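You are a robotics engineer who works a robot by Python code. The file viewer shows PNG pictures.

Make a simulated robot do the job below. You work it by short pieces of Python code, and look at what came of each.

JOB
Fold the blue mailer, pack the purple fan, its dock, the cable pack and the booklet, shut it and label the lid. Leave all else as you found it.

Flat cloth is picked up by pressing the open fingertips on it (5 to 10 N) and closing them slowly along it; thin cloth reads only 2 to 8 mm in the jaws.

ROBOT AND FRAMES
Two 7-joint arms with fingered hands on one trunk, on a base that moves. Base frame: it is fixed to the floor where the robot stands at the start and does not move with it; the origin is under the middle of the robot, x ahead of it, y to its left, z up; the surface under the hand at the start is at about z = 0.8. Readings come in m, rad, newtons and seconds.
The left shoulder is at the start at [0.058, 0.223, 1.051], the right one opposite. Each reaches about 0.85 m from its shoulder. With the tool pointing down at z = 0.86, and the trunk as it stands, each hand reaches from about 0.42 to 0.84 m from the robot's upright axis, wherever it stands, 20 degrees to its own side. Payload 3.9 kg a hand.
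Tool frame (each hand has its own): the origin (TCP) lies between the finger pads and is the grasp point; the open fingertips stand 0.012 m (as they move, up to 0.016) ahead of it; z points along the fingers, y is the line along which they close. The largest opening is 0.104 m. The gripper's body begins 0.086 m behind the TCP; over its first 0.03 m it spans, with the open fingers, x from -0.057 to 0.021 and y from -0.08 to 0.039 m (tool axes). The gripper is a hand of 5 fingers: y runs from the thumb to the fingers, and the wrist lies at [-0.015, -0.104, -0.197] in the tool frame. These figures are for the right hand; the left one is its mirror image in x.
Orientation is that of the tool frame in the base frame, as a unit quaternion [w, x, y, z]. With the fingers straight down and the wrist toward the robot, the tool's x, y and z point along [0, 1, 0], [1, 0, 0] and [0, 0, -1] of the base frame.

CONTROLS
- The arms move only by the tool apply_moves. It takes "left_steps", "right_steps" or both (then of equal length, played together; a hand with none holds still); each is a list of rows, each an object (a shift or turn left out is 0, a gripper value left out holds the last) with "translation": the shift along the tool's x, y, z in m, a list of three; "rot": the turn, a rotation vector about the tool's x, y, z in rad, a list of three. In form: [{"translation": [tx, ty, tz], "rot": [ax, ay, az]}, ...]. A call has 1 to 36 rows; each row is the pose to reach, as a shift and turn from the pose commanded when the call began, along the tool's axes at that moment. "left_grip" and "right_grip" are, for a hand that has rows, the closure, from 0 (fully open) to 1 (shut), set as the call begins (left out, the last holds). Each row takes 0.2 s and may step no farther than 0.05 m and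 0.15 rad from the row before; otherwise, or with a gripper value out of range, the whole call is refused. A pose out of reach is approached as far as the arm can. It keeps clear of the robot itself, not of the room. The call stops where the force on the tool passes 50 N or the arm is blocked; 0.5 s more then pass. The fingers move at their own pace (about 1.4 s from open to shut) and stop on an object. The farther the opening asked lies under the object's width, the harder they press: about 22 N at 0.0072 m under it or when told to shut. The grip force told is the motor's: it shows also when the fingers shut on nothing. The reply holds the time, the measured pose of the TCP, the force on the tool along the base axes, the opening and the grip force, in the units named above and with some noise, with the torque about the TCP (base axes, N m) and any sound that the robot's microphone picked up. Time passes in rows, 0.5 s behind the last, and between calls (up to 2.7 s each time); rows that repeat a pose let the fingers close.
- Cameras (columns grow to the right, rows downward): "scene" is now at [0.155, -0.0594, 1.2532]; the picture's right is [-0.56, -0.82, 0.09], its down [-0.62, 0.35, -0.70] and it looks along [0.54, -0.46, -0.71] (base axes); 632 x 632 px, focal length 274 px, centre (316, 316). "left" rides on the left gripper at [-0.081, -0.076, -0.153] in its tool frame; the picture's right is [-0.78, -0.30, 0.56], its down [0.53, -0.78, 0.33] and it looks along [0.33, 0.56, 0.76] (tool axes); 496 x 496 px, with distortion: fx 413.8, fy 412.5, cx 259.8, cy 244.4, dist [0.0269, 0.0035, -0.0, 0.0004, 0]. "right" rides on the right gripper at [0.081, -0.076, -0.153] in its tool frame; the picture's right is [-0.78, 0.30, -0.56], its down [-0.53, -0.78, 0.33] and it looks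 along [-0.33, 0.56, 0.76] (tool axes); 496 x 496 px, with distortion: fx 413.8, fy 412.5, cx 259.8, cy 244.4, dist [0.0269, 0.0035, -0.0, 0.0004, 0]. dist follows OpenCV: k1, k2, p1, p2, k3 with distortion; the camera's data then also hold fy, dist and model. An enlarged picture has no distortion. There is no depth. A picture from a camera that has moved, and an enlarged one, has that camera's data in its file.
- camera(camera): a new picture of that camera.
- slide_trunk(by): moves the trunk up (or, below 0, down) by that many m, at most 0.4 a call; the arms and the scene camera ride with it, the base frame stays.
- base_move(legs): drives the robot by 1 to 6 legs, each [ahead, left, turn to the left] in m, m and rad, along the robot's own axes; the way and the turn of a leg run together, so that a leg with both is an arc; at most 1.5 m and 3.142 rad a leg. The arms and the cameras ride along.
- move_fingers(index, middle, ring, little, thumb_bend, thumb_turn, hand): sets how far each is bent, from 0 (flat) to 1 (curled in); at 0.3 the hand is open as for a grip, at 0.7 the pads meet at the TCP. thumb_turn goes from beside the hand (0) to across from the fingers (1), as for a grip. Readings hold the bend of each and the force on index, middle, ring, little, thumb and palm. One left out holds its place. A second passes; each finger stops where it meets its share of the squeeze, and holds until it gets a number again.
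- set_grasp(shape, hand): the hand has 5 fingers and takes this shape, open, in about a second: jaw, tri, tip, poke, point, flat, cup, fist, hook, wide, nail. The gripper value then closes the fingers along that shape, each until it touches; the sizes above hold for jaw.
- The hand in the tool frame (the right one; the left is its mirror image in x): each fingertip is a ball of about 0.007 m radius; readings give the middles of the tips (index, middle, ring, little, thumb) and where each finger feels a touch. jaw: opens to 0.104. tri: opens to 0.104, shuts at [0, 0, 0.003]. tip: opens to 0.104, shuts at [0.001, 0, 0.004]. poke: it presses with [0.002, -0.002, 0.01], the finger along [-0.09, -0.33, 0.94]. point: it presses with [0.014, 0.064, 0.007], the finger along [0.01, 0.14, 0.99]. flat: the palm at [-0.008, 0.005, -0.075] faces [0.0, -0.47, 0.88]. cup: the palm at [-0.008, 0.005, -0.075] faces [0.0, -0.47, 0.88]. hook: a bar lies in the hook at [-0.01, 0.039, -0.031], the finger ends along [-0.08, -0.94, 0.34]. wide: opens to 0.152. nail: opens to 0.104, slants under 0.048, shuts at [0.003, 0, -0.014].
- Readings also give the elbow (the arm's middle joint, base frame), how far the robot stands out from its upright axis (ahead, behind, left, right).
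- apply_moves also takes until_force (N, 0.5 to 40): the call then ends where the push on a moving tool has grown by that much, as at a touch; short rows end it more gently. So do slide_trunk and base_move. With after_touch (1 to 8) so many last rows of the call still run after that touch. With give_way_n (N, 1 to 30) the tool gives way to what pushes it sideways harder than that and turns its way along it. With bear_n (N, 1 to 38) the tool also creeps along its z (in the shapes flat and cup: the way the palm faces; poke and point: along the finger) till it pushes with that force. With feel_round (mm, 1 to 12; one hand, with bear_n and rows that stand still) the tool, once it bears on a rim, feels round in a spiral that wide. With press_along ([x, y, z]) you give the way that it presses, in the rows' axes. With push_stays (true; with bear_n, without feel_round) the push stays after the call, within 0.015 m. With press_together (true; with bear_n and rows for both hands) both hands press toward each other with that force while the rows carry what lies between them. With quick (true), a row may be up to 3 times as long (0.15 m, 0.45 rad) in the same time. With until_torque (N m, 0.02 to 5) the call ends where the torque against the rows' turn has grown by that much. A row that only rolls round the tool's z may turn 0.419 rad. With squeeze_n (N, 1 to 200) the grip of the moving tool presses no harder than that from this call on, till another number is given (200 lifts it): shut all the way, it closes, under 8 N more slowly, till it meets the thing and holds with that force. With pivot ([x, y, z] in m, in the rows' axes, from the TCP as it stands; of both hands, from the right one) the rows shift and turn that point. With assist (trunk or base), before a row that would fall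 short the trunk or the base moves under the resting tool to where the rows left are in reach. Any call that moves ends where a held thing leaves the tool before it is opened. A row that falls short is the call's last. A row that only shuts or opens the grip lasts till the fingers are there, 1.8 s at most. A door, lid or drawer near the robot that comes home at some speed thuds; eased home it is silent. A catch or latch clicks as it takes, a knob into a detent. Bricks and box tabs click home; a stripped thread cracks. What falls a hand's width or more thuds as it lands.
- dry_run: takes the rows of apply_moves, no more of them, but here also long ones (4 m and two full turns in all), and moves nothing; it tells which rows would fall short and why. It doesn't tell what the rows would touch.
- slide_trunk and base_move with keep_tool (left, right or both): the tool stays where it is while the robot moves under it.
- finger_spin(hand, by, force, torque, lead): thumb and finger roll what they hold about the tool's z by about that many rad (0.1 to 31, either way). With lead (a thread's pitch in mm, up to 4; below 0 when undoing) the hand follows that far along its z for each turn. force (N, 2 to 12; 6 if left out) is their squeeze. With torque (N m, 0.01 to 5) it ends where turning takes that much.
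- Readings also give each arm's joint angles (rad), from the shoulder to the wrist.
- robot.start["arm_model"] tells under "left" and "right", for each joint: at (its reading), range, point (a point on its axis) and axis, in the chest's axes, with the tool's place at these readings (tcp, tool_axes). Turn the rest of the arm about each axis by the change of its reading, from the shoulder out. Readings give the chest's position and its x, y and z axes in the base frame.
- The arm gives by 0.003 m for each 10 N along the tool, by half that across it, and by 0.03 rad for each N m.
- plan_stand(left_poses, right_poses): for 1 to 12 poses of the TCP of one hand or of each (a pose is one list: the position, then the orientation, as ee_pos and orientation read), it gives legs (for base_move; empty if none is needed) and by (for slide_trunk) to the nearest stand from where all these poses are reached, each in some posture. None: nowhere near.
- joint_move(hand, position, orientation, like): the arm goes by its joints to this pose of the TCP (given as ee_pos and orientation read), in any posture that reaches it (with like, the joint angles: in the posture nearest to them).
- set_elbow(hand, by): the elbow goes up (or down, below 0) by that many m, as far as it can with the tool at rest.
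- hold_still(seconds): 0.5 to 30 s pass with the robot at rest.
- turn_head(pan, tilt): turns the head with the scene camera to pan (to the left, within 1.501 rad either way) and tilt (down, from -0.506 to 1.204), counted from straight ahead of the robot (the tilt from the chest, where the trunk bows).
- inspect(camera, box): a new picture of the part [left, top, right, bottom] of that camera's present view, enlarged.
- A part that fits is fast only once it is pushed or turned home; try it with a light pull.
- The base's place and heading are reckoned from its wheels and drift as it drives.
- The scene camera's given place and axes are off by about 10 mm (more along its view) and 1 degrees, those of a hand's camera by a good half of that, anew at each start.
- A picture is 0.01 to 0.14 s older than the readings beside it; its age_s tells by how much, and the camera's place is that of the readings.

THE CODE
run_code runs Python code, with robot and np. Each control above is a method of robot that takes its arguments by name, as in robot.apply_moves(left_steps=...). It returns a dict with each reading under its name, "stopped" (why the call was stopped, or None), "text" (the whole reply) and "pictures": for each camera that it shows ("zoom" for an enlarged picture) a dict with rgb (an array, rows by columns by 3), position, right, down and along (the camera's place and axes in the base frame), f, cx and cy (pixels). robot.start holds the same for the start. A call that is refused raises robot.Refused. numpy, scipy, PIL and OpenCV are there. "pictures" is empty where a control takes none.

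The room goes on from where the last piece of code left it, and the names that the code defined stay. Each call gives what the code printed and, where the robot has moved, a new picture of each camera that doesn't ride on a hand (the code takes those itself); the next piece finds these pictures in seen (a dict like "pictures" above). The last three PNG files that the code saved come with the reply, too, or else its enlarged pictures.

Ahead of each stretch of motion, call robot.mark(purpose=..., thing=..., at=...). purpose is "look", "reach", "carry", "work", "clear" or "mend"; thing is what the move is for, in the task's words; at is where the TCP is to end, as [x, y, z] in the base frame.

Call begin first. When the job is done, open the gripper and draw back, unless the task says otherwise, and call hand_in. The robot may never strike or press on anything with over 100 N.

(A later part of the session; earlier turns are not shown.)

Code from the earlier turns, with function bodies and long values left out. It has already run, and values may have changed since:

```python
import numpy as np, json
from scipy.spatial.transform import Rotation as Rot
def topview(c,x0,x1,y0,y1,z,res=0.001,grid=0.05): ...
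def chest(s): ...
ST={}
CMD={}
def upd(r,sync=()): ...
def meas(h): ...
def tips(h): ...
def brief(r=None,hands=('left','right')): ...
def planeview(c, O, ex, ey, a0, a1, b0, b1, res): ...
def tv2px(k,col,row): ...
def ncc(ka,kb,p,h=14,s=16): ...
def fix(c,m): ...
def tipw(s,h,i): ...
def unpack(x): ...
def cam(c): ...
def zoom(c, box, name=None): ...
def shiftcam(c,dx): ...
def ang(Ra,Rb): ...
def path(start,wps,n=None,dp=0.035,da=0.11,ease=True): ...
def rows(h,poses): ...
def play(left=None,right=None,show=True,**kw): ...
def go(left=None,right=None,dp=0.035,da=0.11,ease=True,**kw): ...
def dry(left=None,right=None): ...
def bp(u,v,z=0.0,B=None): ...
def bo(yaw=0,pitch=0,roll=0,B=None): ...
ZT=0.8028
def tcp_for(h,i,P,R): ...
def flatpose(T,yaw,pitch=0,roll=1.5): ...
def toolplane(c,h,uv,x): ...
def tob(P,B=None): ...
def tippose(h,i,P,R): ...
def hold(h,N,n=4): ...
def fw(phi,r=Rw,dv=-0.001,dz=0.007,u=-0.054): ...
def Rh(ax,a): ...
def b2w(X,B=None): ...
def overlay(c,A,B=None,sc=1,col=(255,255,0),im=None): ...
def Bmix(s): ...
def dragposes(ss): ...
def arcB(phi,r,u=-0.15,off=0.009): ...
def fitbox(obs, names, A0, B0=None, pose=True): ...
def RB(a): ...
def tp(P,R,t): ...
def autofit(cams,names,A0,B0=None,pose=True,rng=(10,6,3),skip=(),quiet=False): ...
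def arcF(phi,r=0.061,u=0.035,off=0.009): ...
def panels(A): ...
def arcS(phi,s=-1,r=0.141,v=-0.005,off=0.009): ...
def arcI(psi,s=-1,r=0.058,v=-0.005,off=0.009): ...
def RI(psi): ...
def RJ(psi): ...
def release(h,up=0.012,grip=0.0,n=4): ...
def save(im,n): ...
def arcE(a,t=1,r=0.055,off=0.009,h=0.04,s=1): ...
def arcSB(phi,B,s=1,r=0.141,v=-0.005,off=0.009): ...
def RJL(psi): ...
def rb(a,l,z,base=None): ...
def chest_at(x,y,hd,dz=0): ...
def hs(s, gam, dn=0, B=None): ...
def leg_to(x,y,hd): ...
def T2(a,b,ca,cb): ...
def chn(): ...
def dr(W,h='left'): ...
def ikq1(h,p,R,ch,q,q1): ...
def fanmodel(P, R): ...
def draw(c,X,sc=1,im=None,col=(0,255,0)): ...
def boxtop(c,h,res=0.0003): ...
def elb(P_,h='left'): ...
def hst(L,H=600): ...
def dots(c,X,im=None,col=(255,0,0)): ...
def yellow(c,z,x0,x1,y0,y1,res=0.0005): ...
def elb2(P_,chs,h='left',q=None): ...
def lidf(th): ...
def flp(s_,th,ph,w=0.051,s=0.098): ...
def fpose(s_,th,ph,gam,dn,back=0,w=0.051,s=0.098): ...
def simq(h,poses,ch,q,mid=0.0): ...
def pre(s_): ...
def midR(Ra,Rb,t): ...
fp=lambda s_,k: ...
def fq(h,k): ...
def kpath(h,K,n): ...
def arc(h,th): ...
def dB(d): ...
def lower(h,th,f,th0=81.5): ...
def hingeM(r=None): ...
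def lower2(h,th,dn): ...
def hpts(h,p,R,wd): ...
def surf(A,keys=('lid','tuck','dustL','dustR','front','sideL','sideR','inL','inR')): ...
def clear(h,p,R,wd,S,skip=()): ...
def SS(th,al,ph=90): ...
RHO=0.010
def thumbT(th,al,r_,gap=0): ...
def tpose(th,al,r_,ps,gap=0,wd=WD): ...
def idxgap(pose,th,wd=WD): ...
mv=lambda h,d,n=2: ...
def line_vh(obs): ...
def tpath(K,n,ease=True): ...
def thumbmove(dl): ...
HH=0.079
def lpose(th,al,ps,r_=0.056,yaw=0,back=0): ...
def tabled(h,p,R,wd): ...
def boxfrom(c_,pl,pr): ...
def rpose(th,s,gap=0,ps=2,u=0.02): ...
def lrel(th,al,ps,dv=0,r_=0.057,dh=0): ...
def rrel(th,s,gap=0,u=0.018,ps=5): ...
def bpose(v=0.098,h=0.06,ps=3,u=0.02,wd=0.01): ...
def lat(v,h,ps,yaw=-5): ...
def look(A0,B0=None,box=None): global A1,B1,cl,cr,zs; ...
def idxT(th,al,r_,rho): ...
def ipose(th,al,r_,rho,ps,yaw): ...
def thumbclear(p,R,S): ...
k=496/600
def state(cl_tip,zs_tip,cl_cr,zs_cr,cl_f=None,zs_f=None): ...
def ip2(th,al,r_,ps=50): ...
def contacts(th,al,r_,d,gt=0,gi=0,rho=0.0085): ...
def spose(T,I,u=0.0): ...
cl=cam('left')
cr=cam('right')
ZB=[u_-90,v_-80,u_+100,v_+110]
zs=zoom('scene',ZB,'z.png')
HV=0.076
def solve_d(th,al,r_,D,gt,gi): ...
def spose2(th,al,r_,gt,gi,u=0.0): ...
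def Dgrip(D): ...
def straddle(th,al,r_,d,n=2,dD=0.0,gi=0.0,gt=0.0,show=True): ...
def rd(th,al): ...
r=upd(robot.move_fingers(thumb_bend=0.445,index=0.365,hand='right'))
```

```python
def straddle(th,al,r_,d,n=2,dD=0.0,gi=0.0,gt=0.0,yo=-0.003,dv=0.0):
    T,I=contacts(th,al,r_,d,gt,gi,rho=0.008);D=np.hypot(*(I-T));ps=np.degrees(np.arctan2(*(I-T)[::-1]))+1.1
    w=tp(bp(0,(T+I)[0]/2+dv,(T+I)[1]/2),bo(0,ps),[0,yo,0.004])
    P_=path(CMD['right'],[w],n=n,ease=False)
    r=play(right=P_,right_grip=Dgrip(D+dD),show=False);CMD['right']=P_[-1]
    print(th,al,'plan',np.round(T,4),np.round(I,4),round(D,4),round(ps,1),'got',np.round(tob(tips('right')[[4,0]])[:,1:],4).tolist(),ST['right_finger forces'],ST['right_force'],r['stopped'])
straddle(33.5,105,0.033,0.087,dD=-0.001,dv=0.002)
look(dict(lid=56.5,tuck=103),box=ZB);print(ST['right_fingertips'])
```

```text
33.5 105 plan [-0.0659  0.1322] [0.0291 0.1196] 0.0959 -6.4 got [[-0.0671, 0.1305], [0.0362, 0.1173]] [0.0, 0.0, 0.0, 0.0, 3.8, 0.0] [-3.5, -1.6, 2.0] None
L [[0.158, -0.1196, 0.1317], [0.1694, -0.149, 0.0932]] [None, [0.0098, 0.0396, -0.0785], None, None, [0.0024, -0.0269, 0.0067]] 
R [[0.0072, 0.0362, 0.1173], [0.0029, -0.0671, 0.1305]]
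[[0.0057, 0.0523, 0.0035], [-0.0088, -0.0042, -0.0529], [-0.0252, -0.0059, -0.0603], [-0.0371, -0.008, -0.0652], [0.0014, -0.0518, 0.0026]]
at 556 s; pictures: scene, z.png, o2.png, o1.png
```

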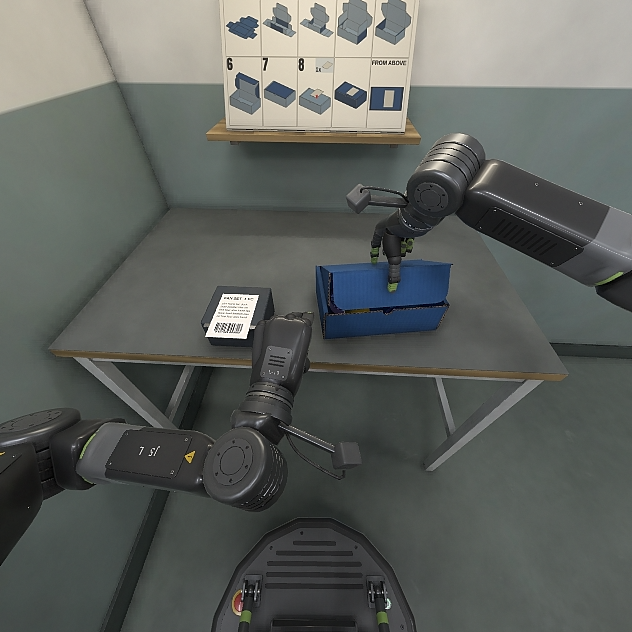

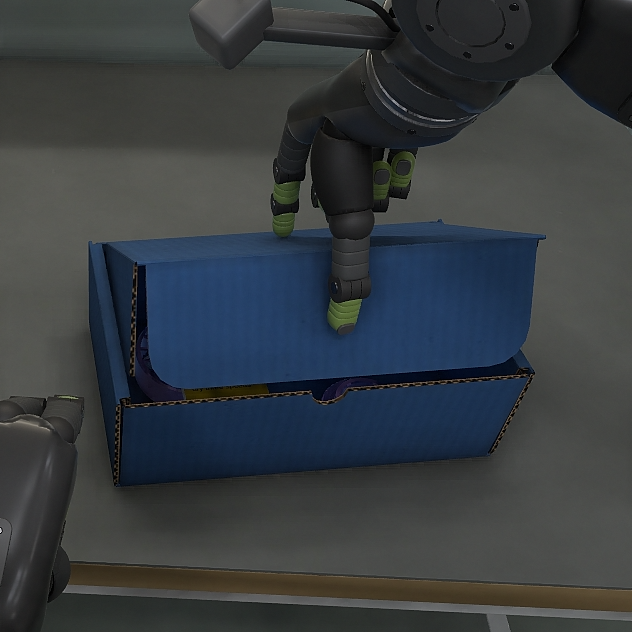

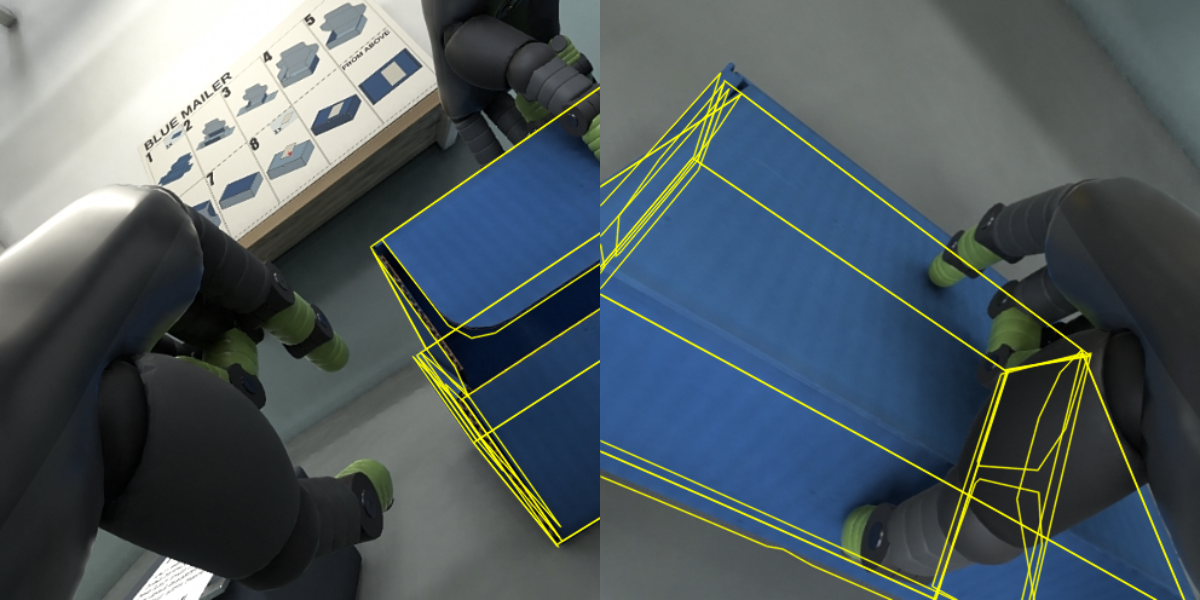

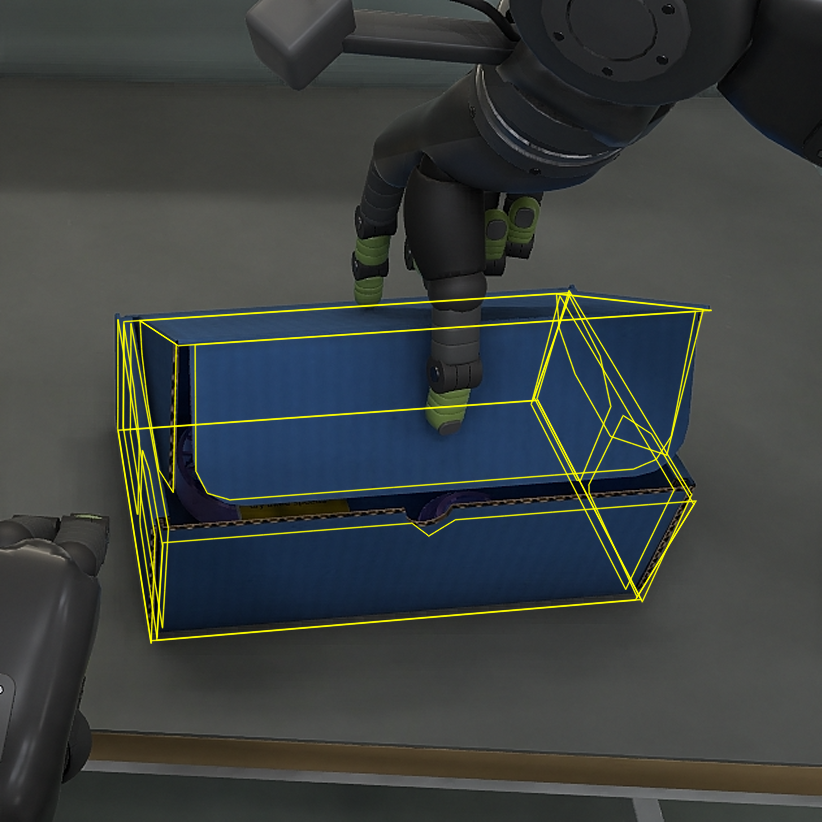

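```python
print('\n'.join(l for l in ST['text'].split('\n') if l.startswith('right')))
Bn=boxfrom(zs,(116,486),(491,455));print(Bn,tob(np.r_[Bn['c'],ZT]))
BOX=dict(c=Bn['c'],th=Bn['th'])
state((550,293),(300,382),(470,180),(230,258),(540,348),(230,398))
rd(33,93);print(tob(tips('right')[[4,0]]))
```

```text
right_ee_pos: [0.4792, -0.2701, 0.9298]
right_orientation: [-0.035, 0.63, 0.774, -0.048]
right_force: [-3.5, -1.6, 2.0]
right_ft_torque: [-0.02, 0.08, -0.03]
right_gripper_width: 0.0812
right_grasp_force: 0.0
right_shape: tip
right_bend: [0.36, 0.96, 0.98, 0.99, 0.38, 0.98]
right_finger forces: [0.0, 0.0, 0.0, 0.0, 3.8, 0.0]
right_fingertips: [[0.0057, 0.0523, 0.0035], [-0.0088, -0.0042, -0.0529], [-0.0252, -0.0059, -0.0603], [-0.0371, -0.008, -0.0652], [0.0014, -0.0518, 0.0026]]
right_touch: [-, -, -, -, [0.0011, -0.0461, 0.0036]]
right_joint angles: [1.628, 0.616, -1.337, 1.63, 1.124, -1.44, 0.873]
right_elbow: [0.2515, -0.5554, 1.0771]
right joints allow a turn about the tool's z of: [2.094, -2.094]
{'c': array([ 0.5025, -0.2686]), 'th': 11.628044448491558} [[-0.0017  0.0079  0.    ]]
tip [-0.0889  0.0954] crease [-0.0527  0.1588] theta 31.8 alpha 92.1 len 0.1515 0.0730
front top [-0.078   0.0745]
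thumb r 0.0386 rho 0.0082  index d 0.0877 rho 0.0062
[[ 0.0045 -0.0749  0.1305]
 [ 0.0089  0.0283  0.1173]]
at 556 s; pictures: none, as the robot has not moved
```

```python
p,R=CMD['right'];ps0=-6.4
w=(p+dB([0,0.0025,-0.0015]),R@Rot.from_rotvec([0,0,0]).as_matrix())
w=(w[0],bo(0,ps0+2.5))
P_=path(CMD['right'],[w],n=2,ease=False)
r=play(right=P_,right_grip=0.335,show=False);CMD['right']=P_[-1];brief(r,('right',))
look(dict(lid=58,tuck=104),box=ZB);print(ST['right_fingertips'])
```

```text
> right joints allow a turn about the tool's z of: [2.269, -2.094]
  > stops so far: 1
right p [ 0.4809 -0.2711  0.9311] F [-1.8, -0.1, 2.9] w 0.0777 ff [2.7, 0.0, 0.0, 0.1, 5.1, 0.0] q [1.616, 0.635, -1.337, 1.67, 1.075, -1.412, 0.908]
L [[0.1599, -0.1277, 0.1316], [0.1713, -0.1571, 0.0931]] [None, [0.0098, 0.0396, -0.0785], None, None, [0.0024, -0.0269, 0.0067]] 
R [[0.0017, 0.0194, 0.121], [0.0014, -0.0693, 0.1283]]
[[-0.0001, 0.0415, 0.0044], [-0.0084, -0.0041, -0.0498], [-0.0247, -0.0072, -0.058], [-0.0357, -0.0082, -0.064], [-0.0006, -0.0475, 0.0033]]
at 557 s; pictures: scene, z.png, o2.png, o1.png
```

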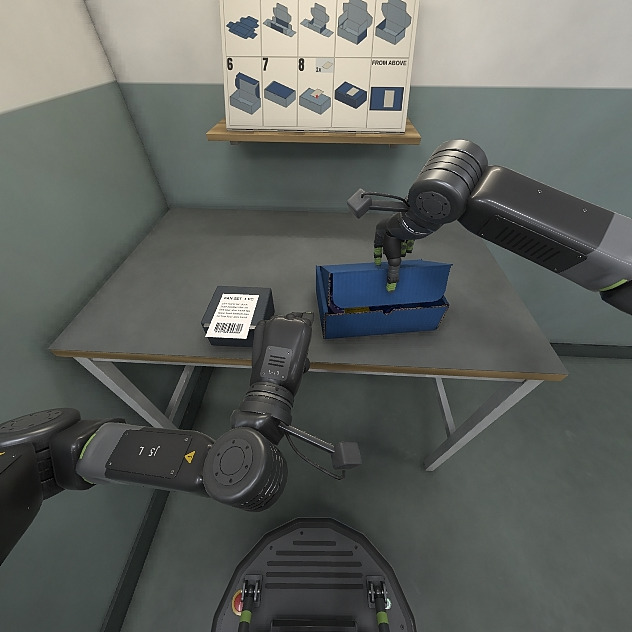

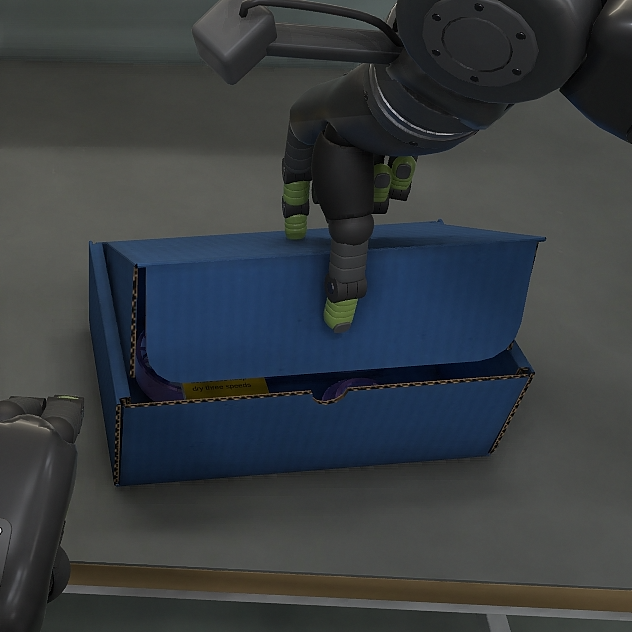

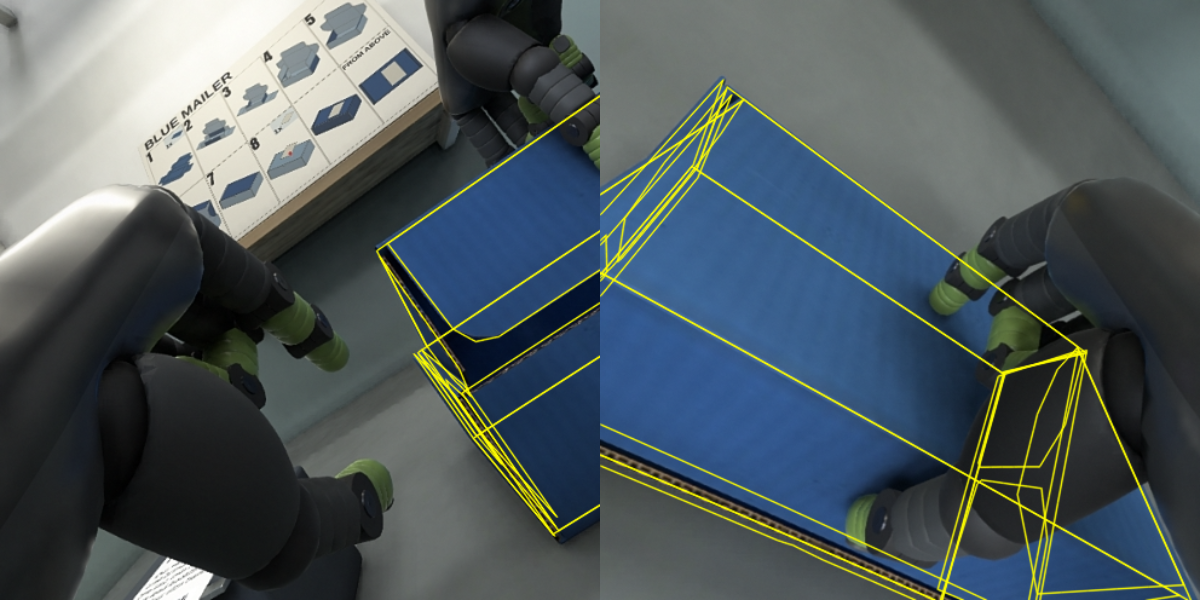

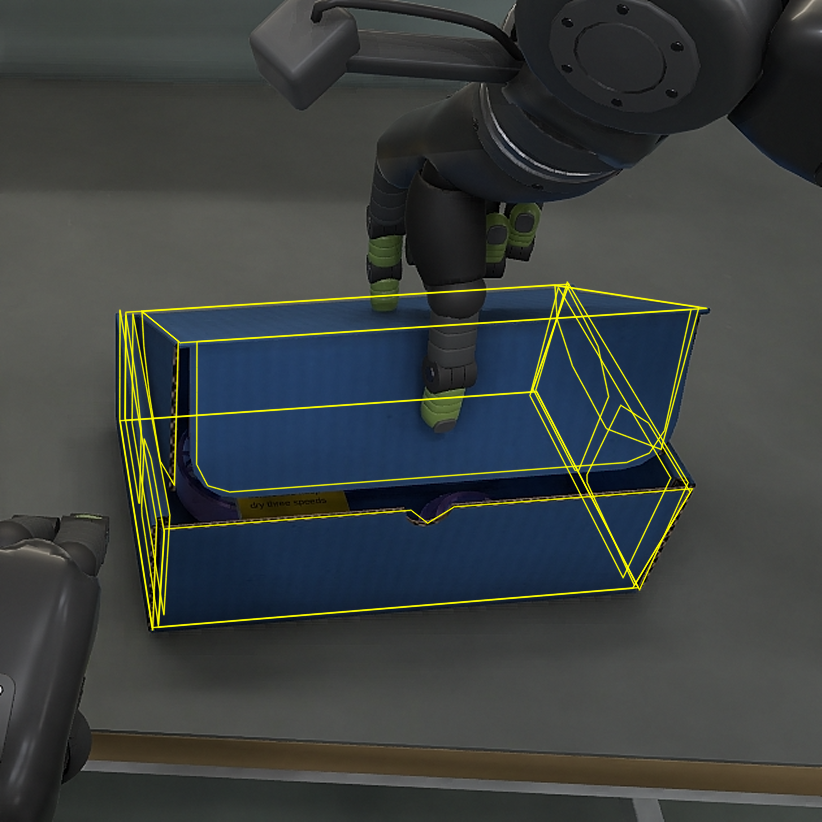

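```python
state((550,305),(300,376),(470,182),(230,259),(540,348),(230,398))
print('R cam: tip',line_vh([(cl,np.array((550,305))*k),(cr,np.array((100,480))*k)]),'front',line_vh([(cl,np.array((540,348))*k),(cr,np.array((100,489))*k)]))
zr=zoom('right',[0,330,200,496],'zr.png');rd(31.5,104)
```

```text
tip [-0.0776  0.0884] crease [-0.0525  0.158 ] theta 31.6 alpha 101.7 len 0.1509 0.0739
front top [-0.0781  0.0746]
R cam: tip [-0.0748  0.0878] front [-0.0767  0.0741]
thumb r 0.0326 rho 0.0093  index d 0.0783 rho 0.0062
at 557 s; pictures: zr.png
```

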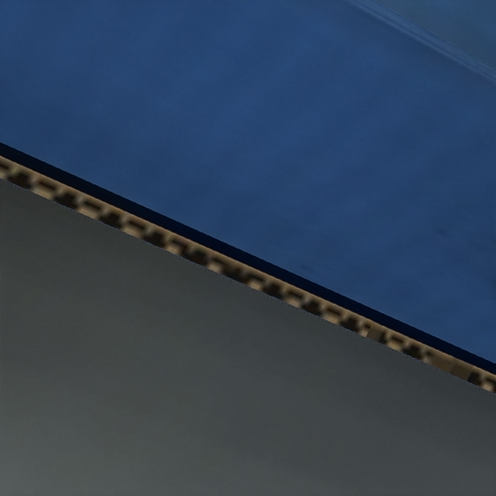

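```python
p,R=CMD['right']
w=(p+dB([0,0.003,-0.001]),bo(0,-2.4))
P_=path(CMD['right'],[w],n=2,ease=False)
r=play(right=P_,right_grip=0.405,show=False);CMD['right']=P_[-1];brief(r,('right',))
look(dict(lid=58.5,tuck=108),box=ZB);print(ST['right_fingertips'])
zr=zoom('right',[0,330,200,496],'zr.png')
```

```text
> right joints allow a turn about the tool's z of: [2.269, -2.094]
  > stops so far: 1
right p [ 0.4866 -0.2686  0.9301] F [-2.0, 0.9, 2.7] w 0.0589 ff [6.1, 0.1, 0.0, 0.0, 7.7, 0.1] q [1.611, 0.639, -1.337, 1.681, 1.044, -1.391, 0.916]
L [[0.1599, -0.1277, 0.1317], [0.1713, -0.1571, 0.0932]] [None, [0.0098, 0.0396, -0.0785], None, None, [0.0024, -0.0269, 0.0067]] 
R [[0.0035, 0.0198, 0.122], [0.0044, -0.0533, 0.1261]]
[[0.0005, 0.0356, 0.004], [-0.009, -0.0041, -0.0541], [-0.0256, -0.0066, -0.0624], [-0.0358, -0.007, -0.0668], [0.0011, -0.0376, 0.0026]]
at 558 s; pictures: scene, o2.png, o1.png, zr.png
```

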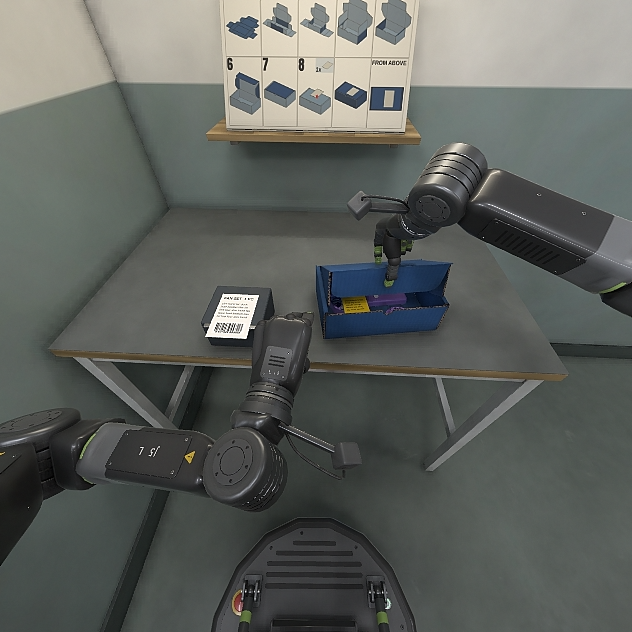

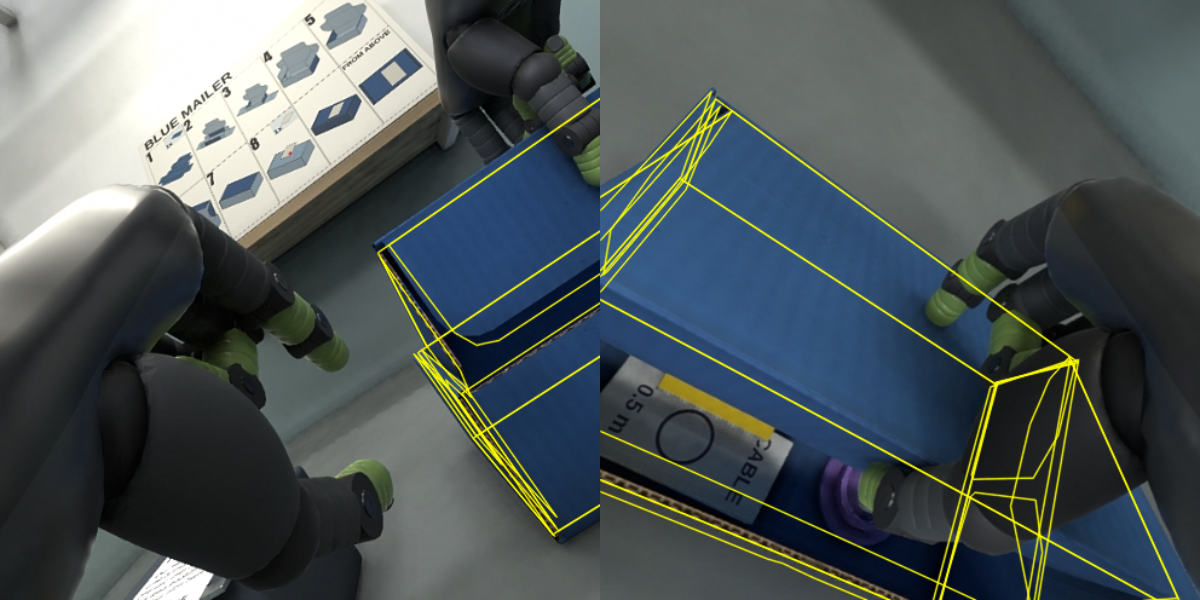

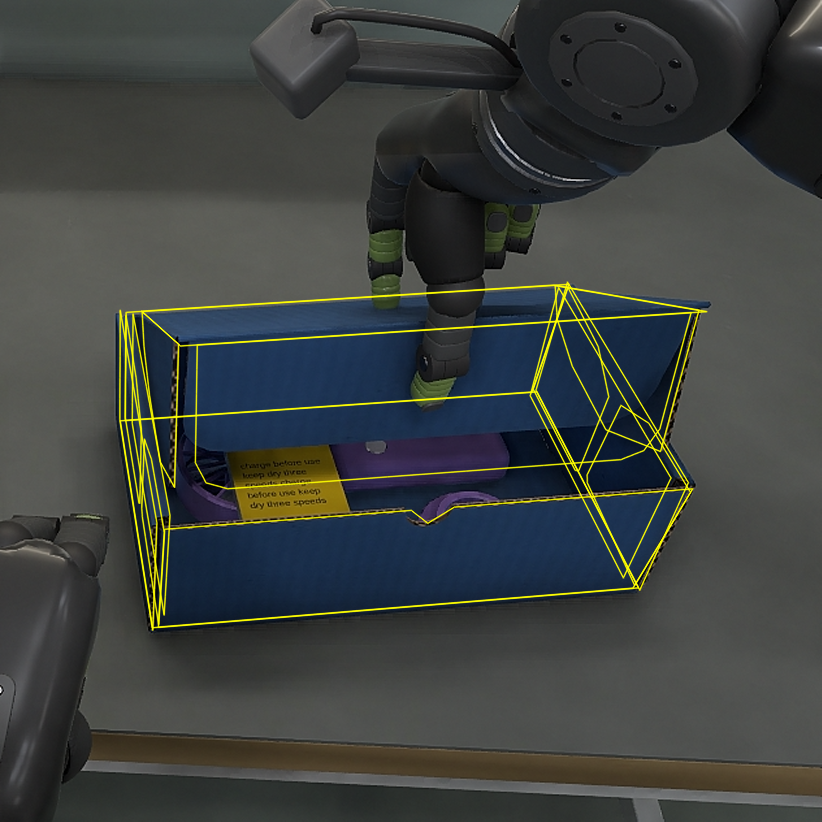

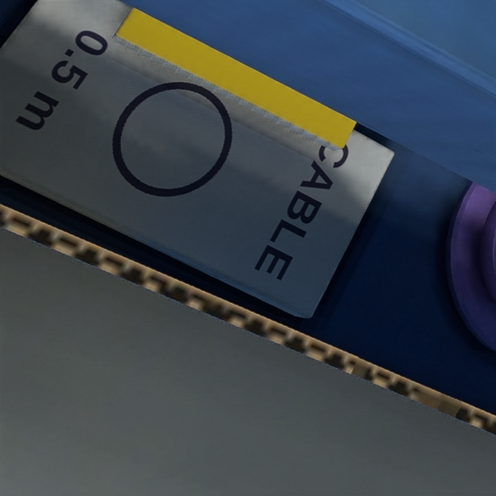

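```python
def rothinge(pose,deg):
    o=bp(0,HV,HH);ax=dB([1,0,0]);Rr=Rot.from_rotvec(-ax*np.radians(deg)).as_matrix()
    return (o+Rr@(pose[0]-o),Rr@pose[1])
P_=[rothinge(CMD['right'],a) for a in(2,5,8.5,11.5,13.5)]
print(tob(CMD['right'][0]),tob(P_[-1][0]))
assert P_[-1][0][2]<CMD['right'][0][2]
robot.mark(purpose='work',thing='lid of the mailer',at=[float(x) for x in P_[-1][0]])
r=play(right=P_,show=False);CMD['right']=P_[-1];brief(r,('right',));hingeM()
look(dict(lid=70,tuck=128),box=ZB)
```

```text
[[ 0.0017 -0.0153  0.127 ]] [[ 0.0017 -0.024   0.1044]]
  > right joints allow a turn about the tool's z of: [2.094, -3.491]
  > stops so far: 1
right p [ 0.4757 -0.2724  0.9071] F [-2.4, 1.8, 3.0] w 0.0625 ff [3.4, 0.1, 0.1, 0.0, 3.6, 0.0] q [1.517, 0.754, -1.386, 1.92, 0.735, -1.262, 1.119]
left F(u,v,h) [-0.2 -0.6  0.6] M 0.105 -0.002 [0.01 0.   0.03]
right F(u,v,h) [ 2.2 -2.   3. ] M 0.259 -0.037 [ 0.04 -0.03 -0.01]
total 0.325
L [[0.1601, -0.1279, 0.1319], [0.1715, -0.1573, 0.0934]] [None, [0.0098, 0.0396, -0.0785], None, None, [0.0024, -0.0269, 0.0067]] 
R [[0.0018, 0.0108, 0.1073], [0.003, -0.0665, 0.0941]]
at 560 s; pictures: scene, z.png, o2.png, o1.png
```

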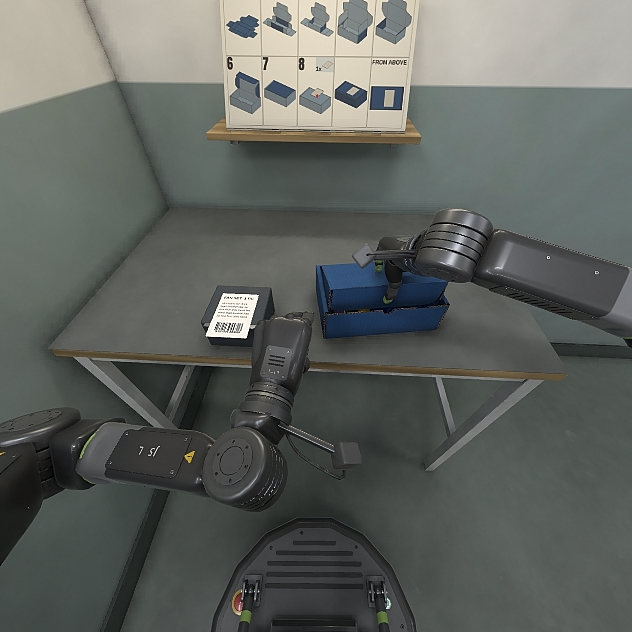

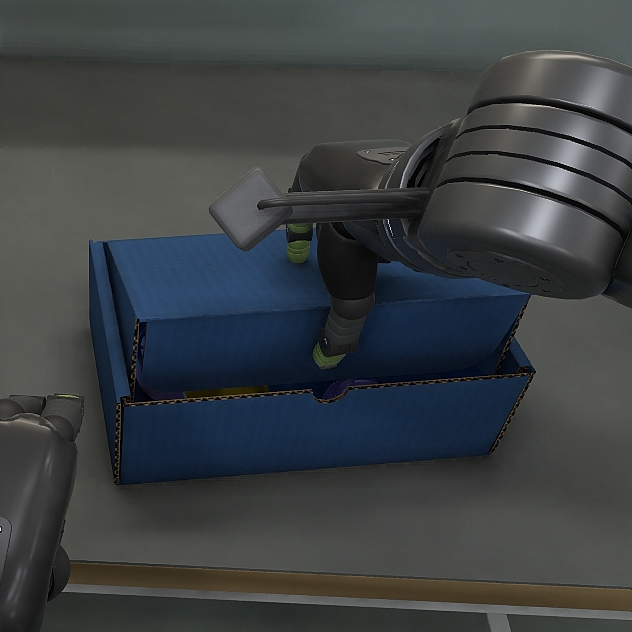

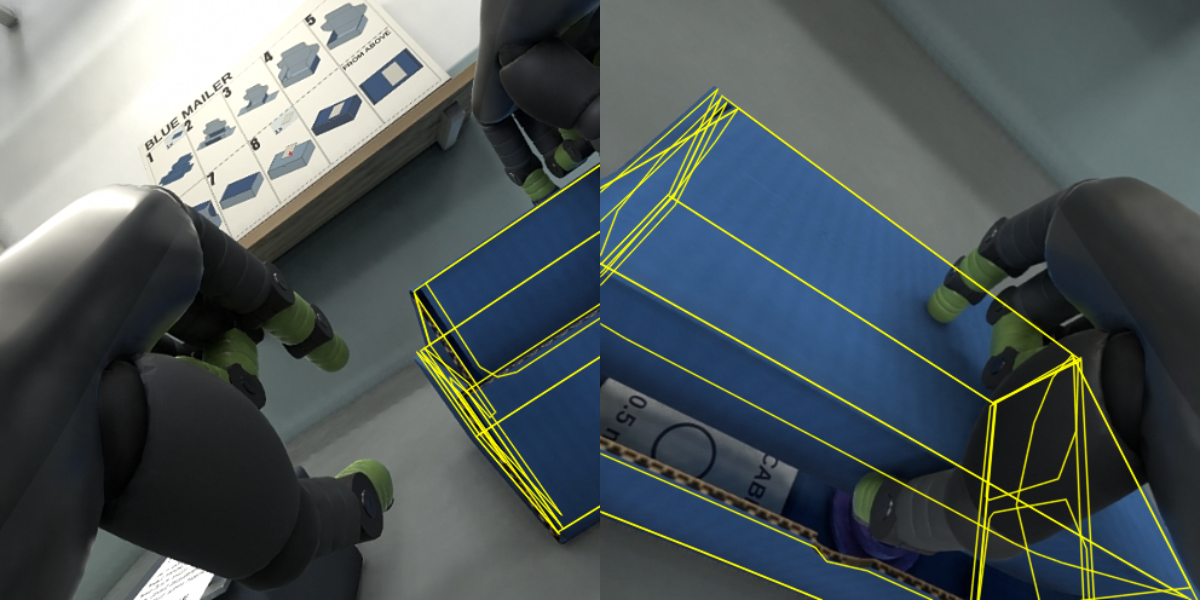

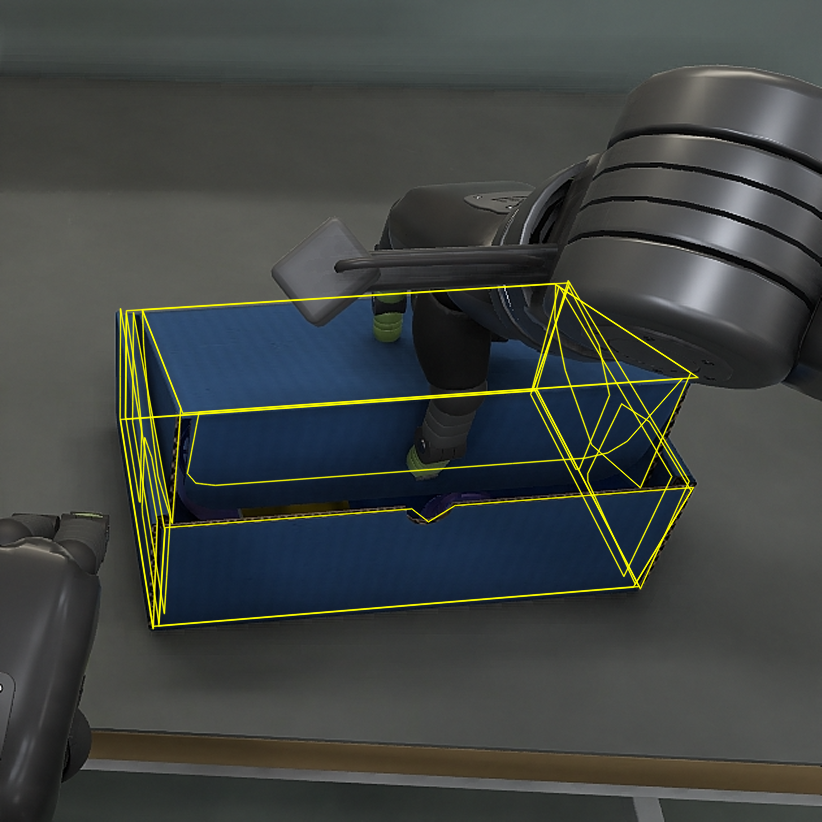

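```python
WD2=0.083;IT2=np.array([0,WD2/2+0.0072,0.004])
def ilid(th,s,gap=0.0,ps=3):
    t=np.radians(th);P=np.array([HV,HH])+s*np.array([-np.cos(t),np.sin(t)])+(0.0085+gap)*np.array([np.sin(t),np.cos(t)])
    return tp(bp(0.0,*P),bo(0,ps),IT2)
p,R=CMD['right']
P_=path(CMD['right'],[(p+dB([0,-0.012,0.008]),bo(0,8)),ilid(21,0.112,0.006)],n=5)
print([np.round(tob(x[0])[0],3) for x in P_])
r=play(right=P_,right_grip=0.2,show=False);CMD['right']=P_[-1];brief(r,('right',))
look(dict(lid=69,tuck=98),box=ZB)
```

```text
[array([ 0.002, -0.031,  0.109]), array([ 0.002, -0.04 ,  0.115]), array([ 0.001, -0.051,  0.122]), array([ 0.001, -0.063,  0.129]), array([ 0.   , -0.072,  0.134])]
  > right joints allow a turn about the tool's z of: [2.443, -3.665]
  > stops so far: 1
right p [ 0.4312 -0.2835  0.9348] F [-0.2, -0.3, -0.4] w 0.0817 ff [0.0, 0.0, 0.0, 0.0, 0.0, 0.0] q [1.59, 0.784, -1.33, 1.998, 0.962, -1.424, 1.084]
L [[0.1595, -0.1276, 0.1316], [0.1708, -0.157, 0.0931]] [None, [0.0098, 0.0396, -0.0785], None, None, [0.0024, -0.0269, 0.0067]] 
R [[-0.0001, -0.0234, 0.1311], [-0.0005, -0.1221, 0.1258]]
at 561 s; pictures: scene, z.png, o2.png, o1.png
```

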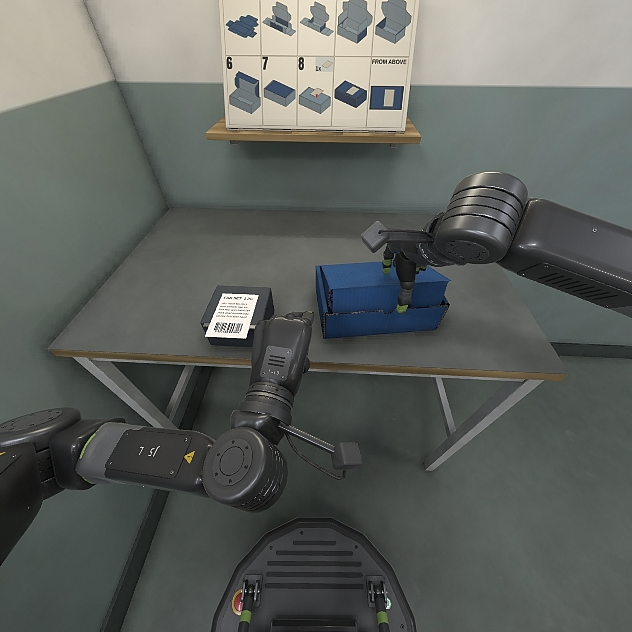

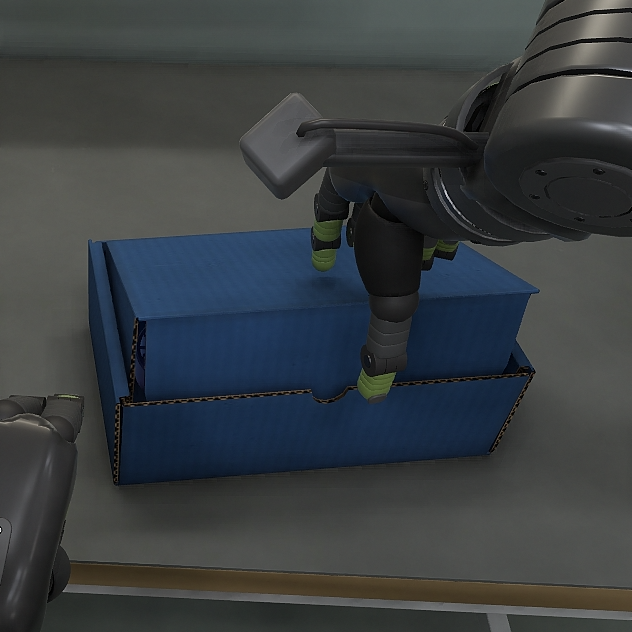

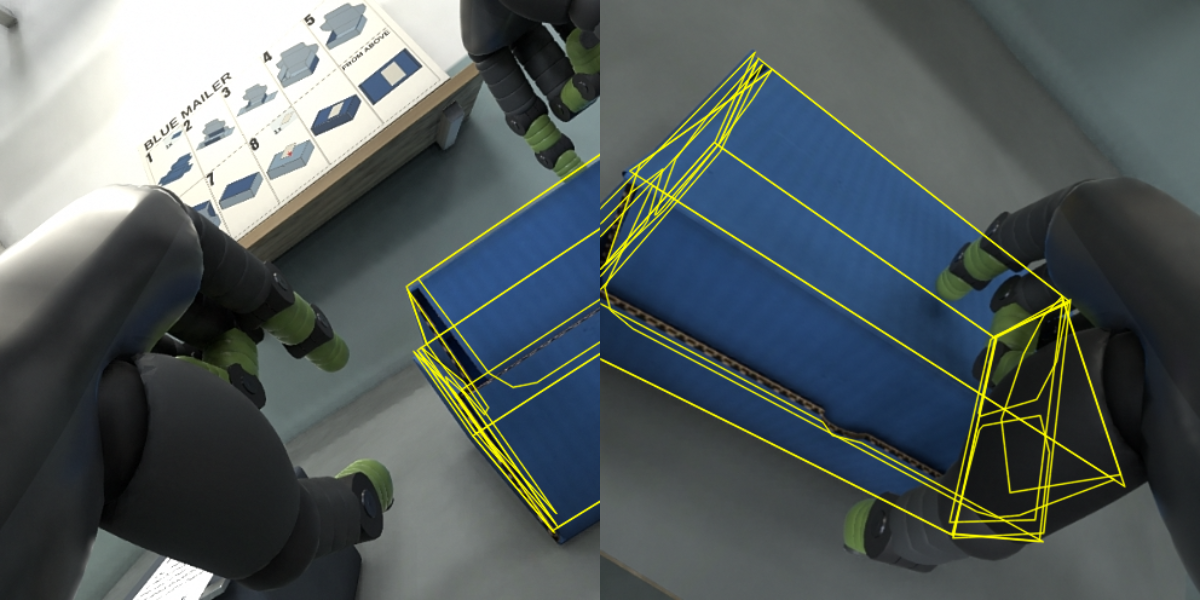

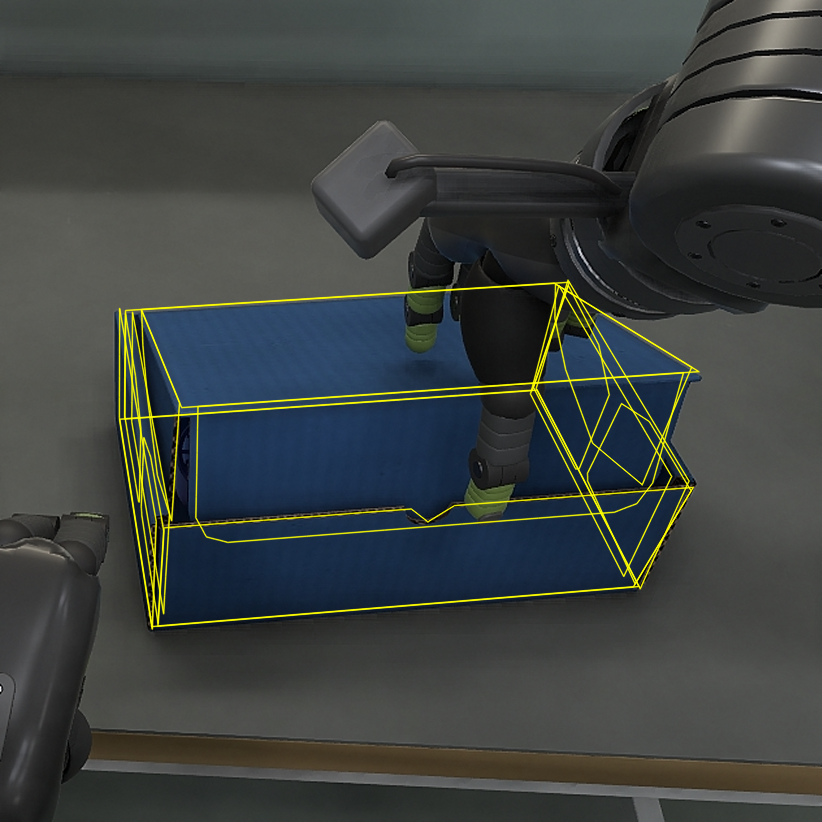

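```python
P_=[ilid(a,0.112) for a in(19,15.5,12,8.5,5.5,3,1,-1,-2.5,-4)]
robot.mark(purpose='work',thing='lid of the mailer',at=[float(x) for x in P_[-2][0]])
r=play(right=P_,until_force=13,show=False);brief(r,('right',));hingeM()
look(dict(lid=90,tuck=90),box=ZB)
```

```text
> right joints allow a turn about the tool's z of: [2.094, -3.665]
  > stops so far: 1
right p [ 0.4182 -0.2861  0.885 ] F [-0.9, -0.2, 6.9] w 0.0823 ff [6.1, 0.1, 0.1, 0.0, 0.0, 0.0] q [1.497, 0.815, -1.391, 2.058, 0.833, -1.358, 1.154]
left F(u,v,h) [ 0.2 -0.6  0.1] M -0.001 0.057 [0.01 0.06 0.  ]
right F(u,v,h) [-0.  -0.9  6.9] M 1.116 -0.335 [ 0.06 -0.33  0.01]
total 0.836
L [[0.1597, -0.1281, 0.1319], [0.171, -0.1575, 0.0934]] [None, [0.0098, 0.0396, -0.0785], None, None, [0.0024, -0.0269, 0.0067]] 
R [[0.0001, -0.0366, 0.0819], [-0.0005, -0.1353, 0.0755]]
at 564 s; pictures: scene, z.png, o2.png, o1.png
```

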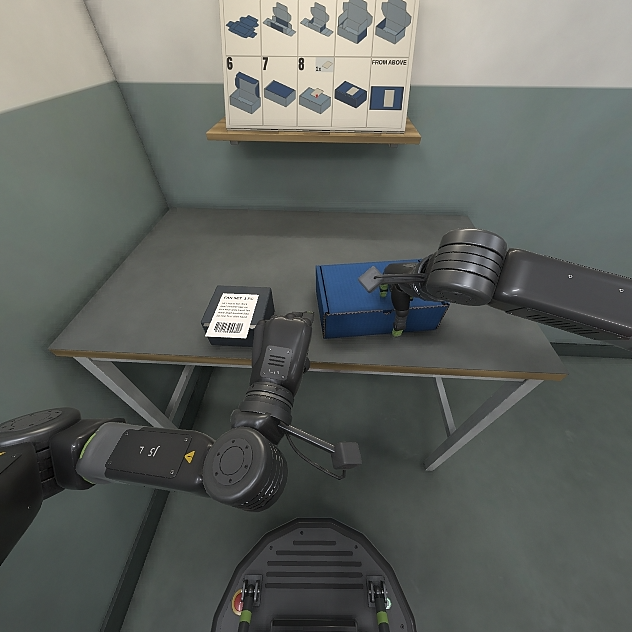

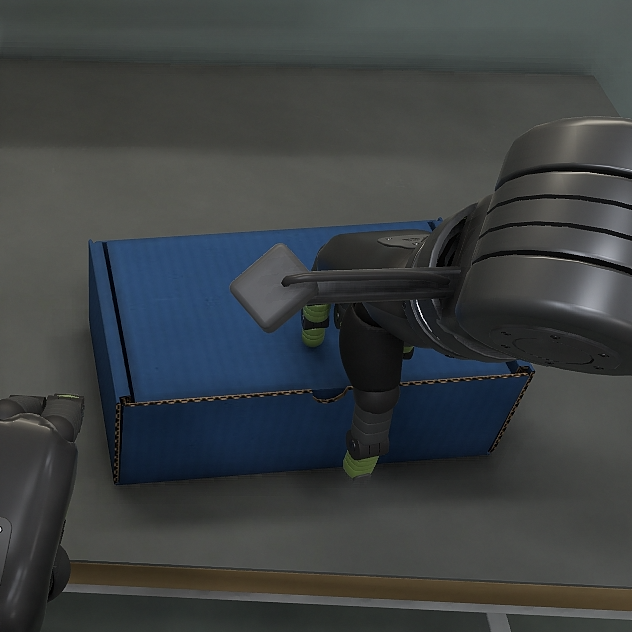

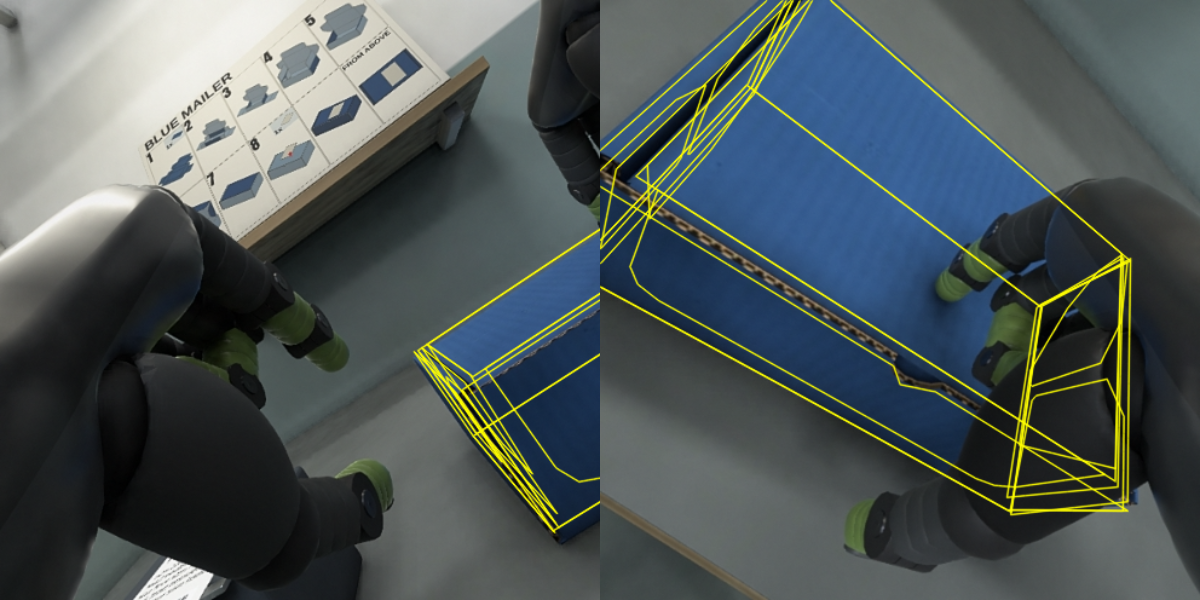

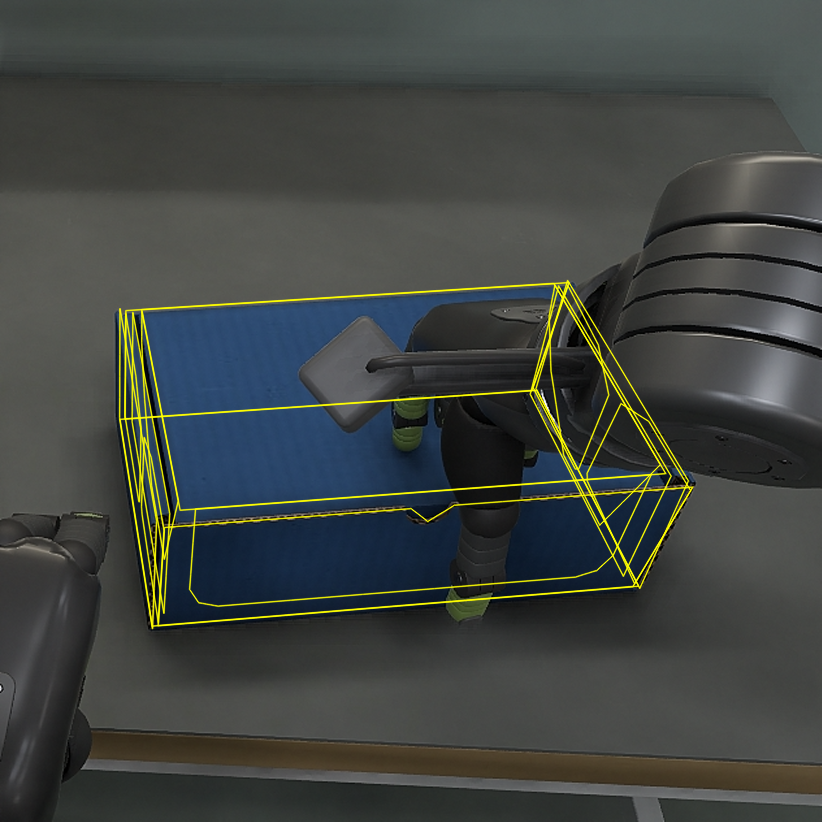

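```python
CMD['right']=P_[-1]
c=cam('scene')
zd=zoom('scene',[190,272,284,366],'zd.png');zp=zoom('scene',[290,45,412,135],'zp.png')
save(topview(c,0.28,0.52,-0.10,0.14,0.8775,0.0004,0.02),'t.png')
```

```text
at 564 s; pictures: zd.png, zp.png, t.png
```

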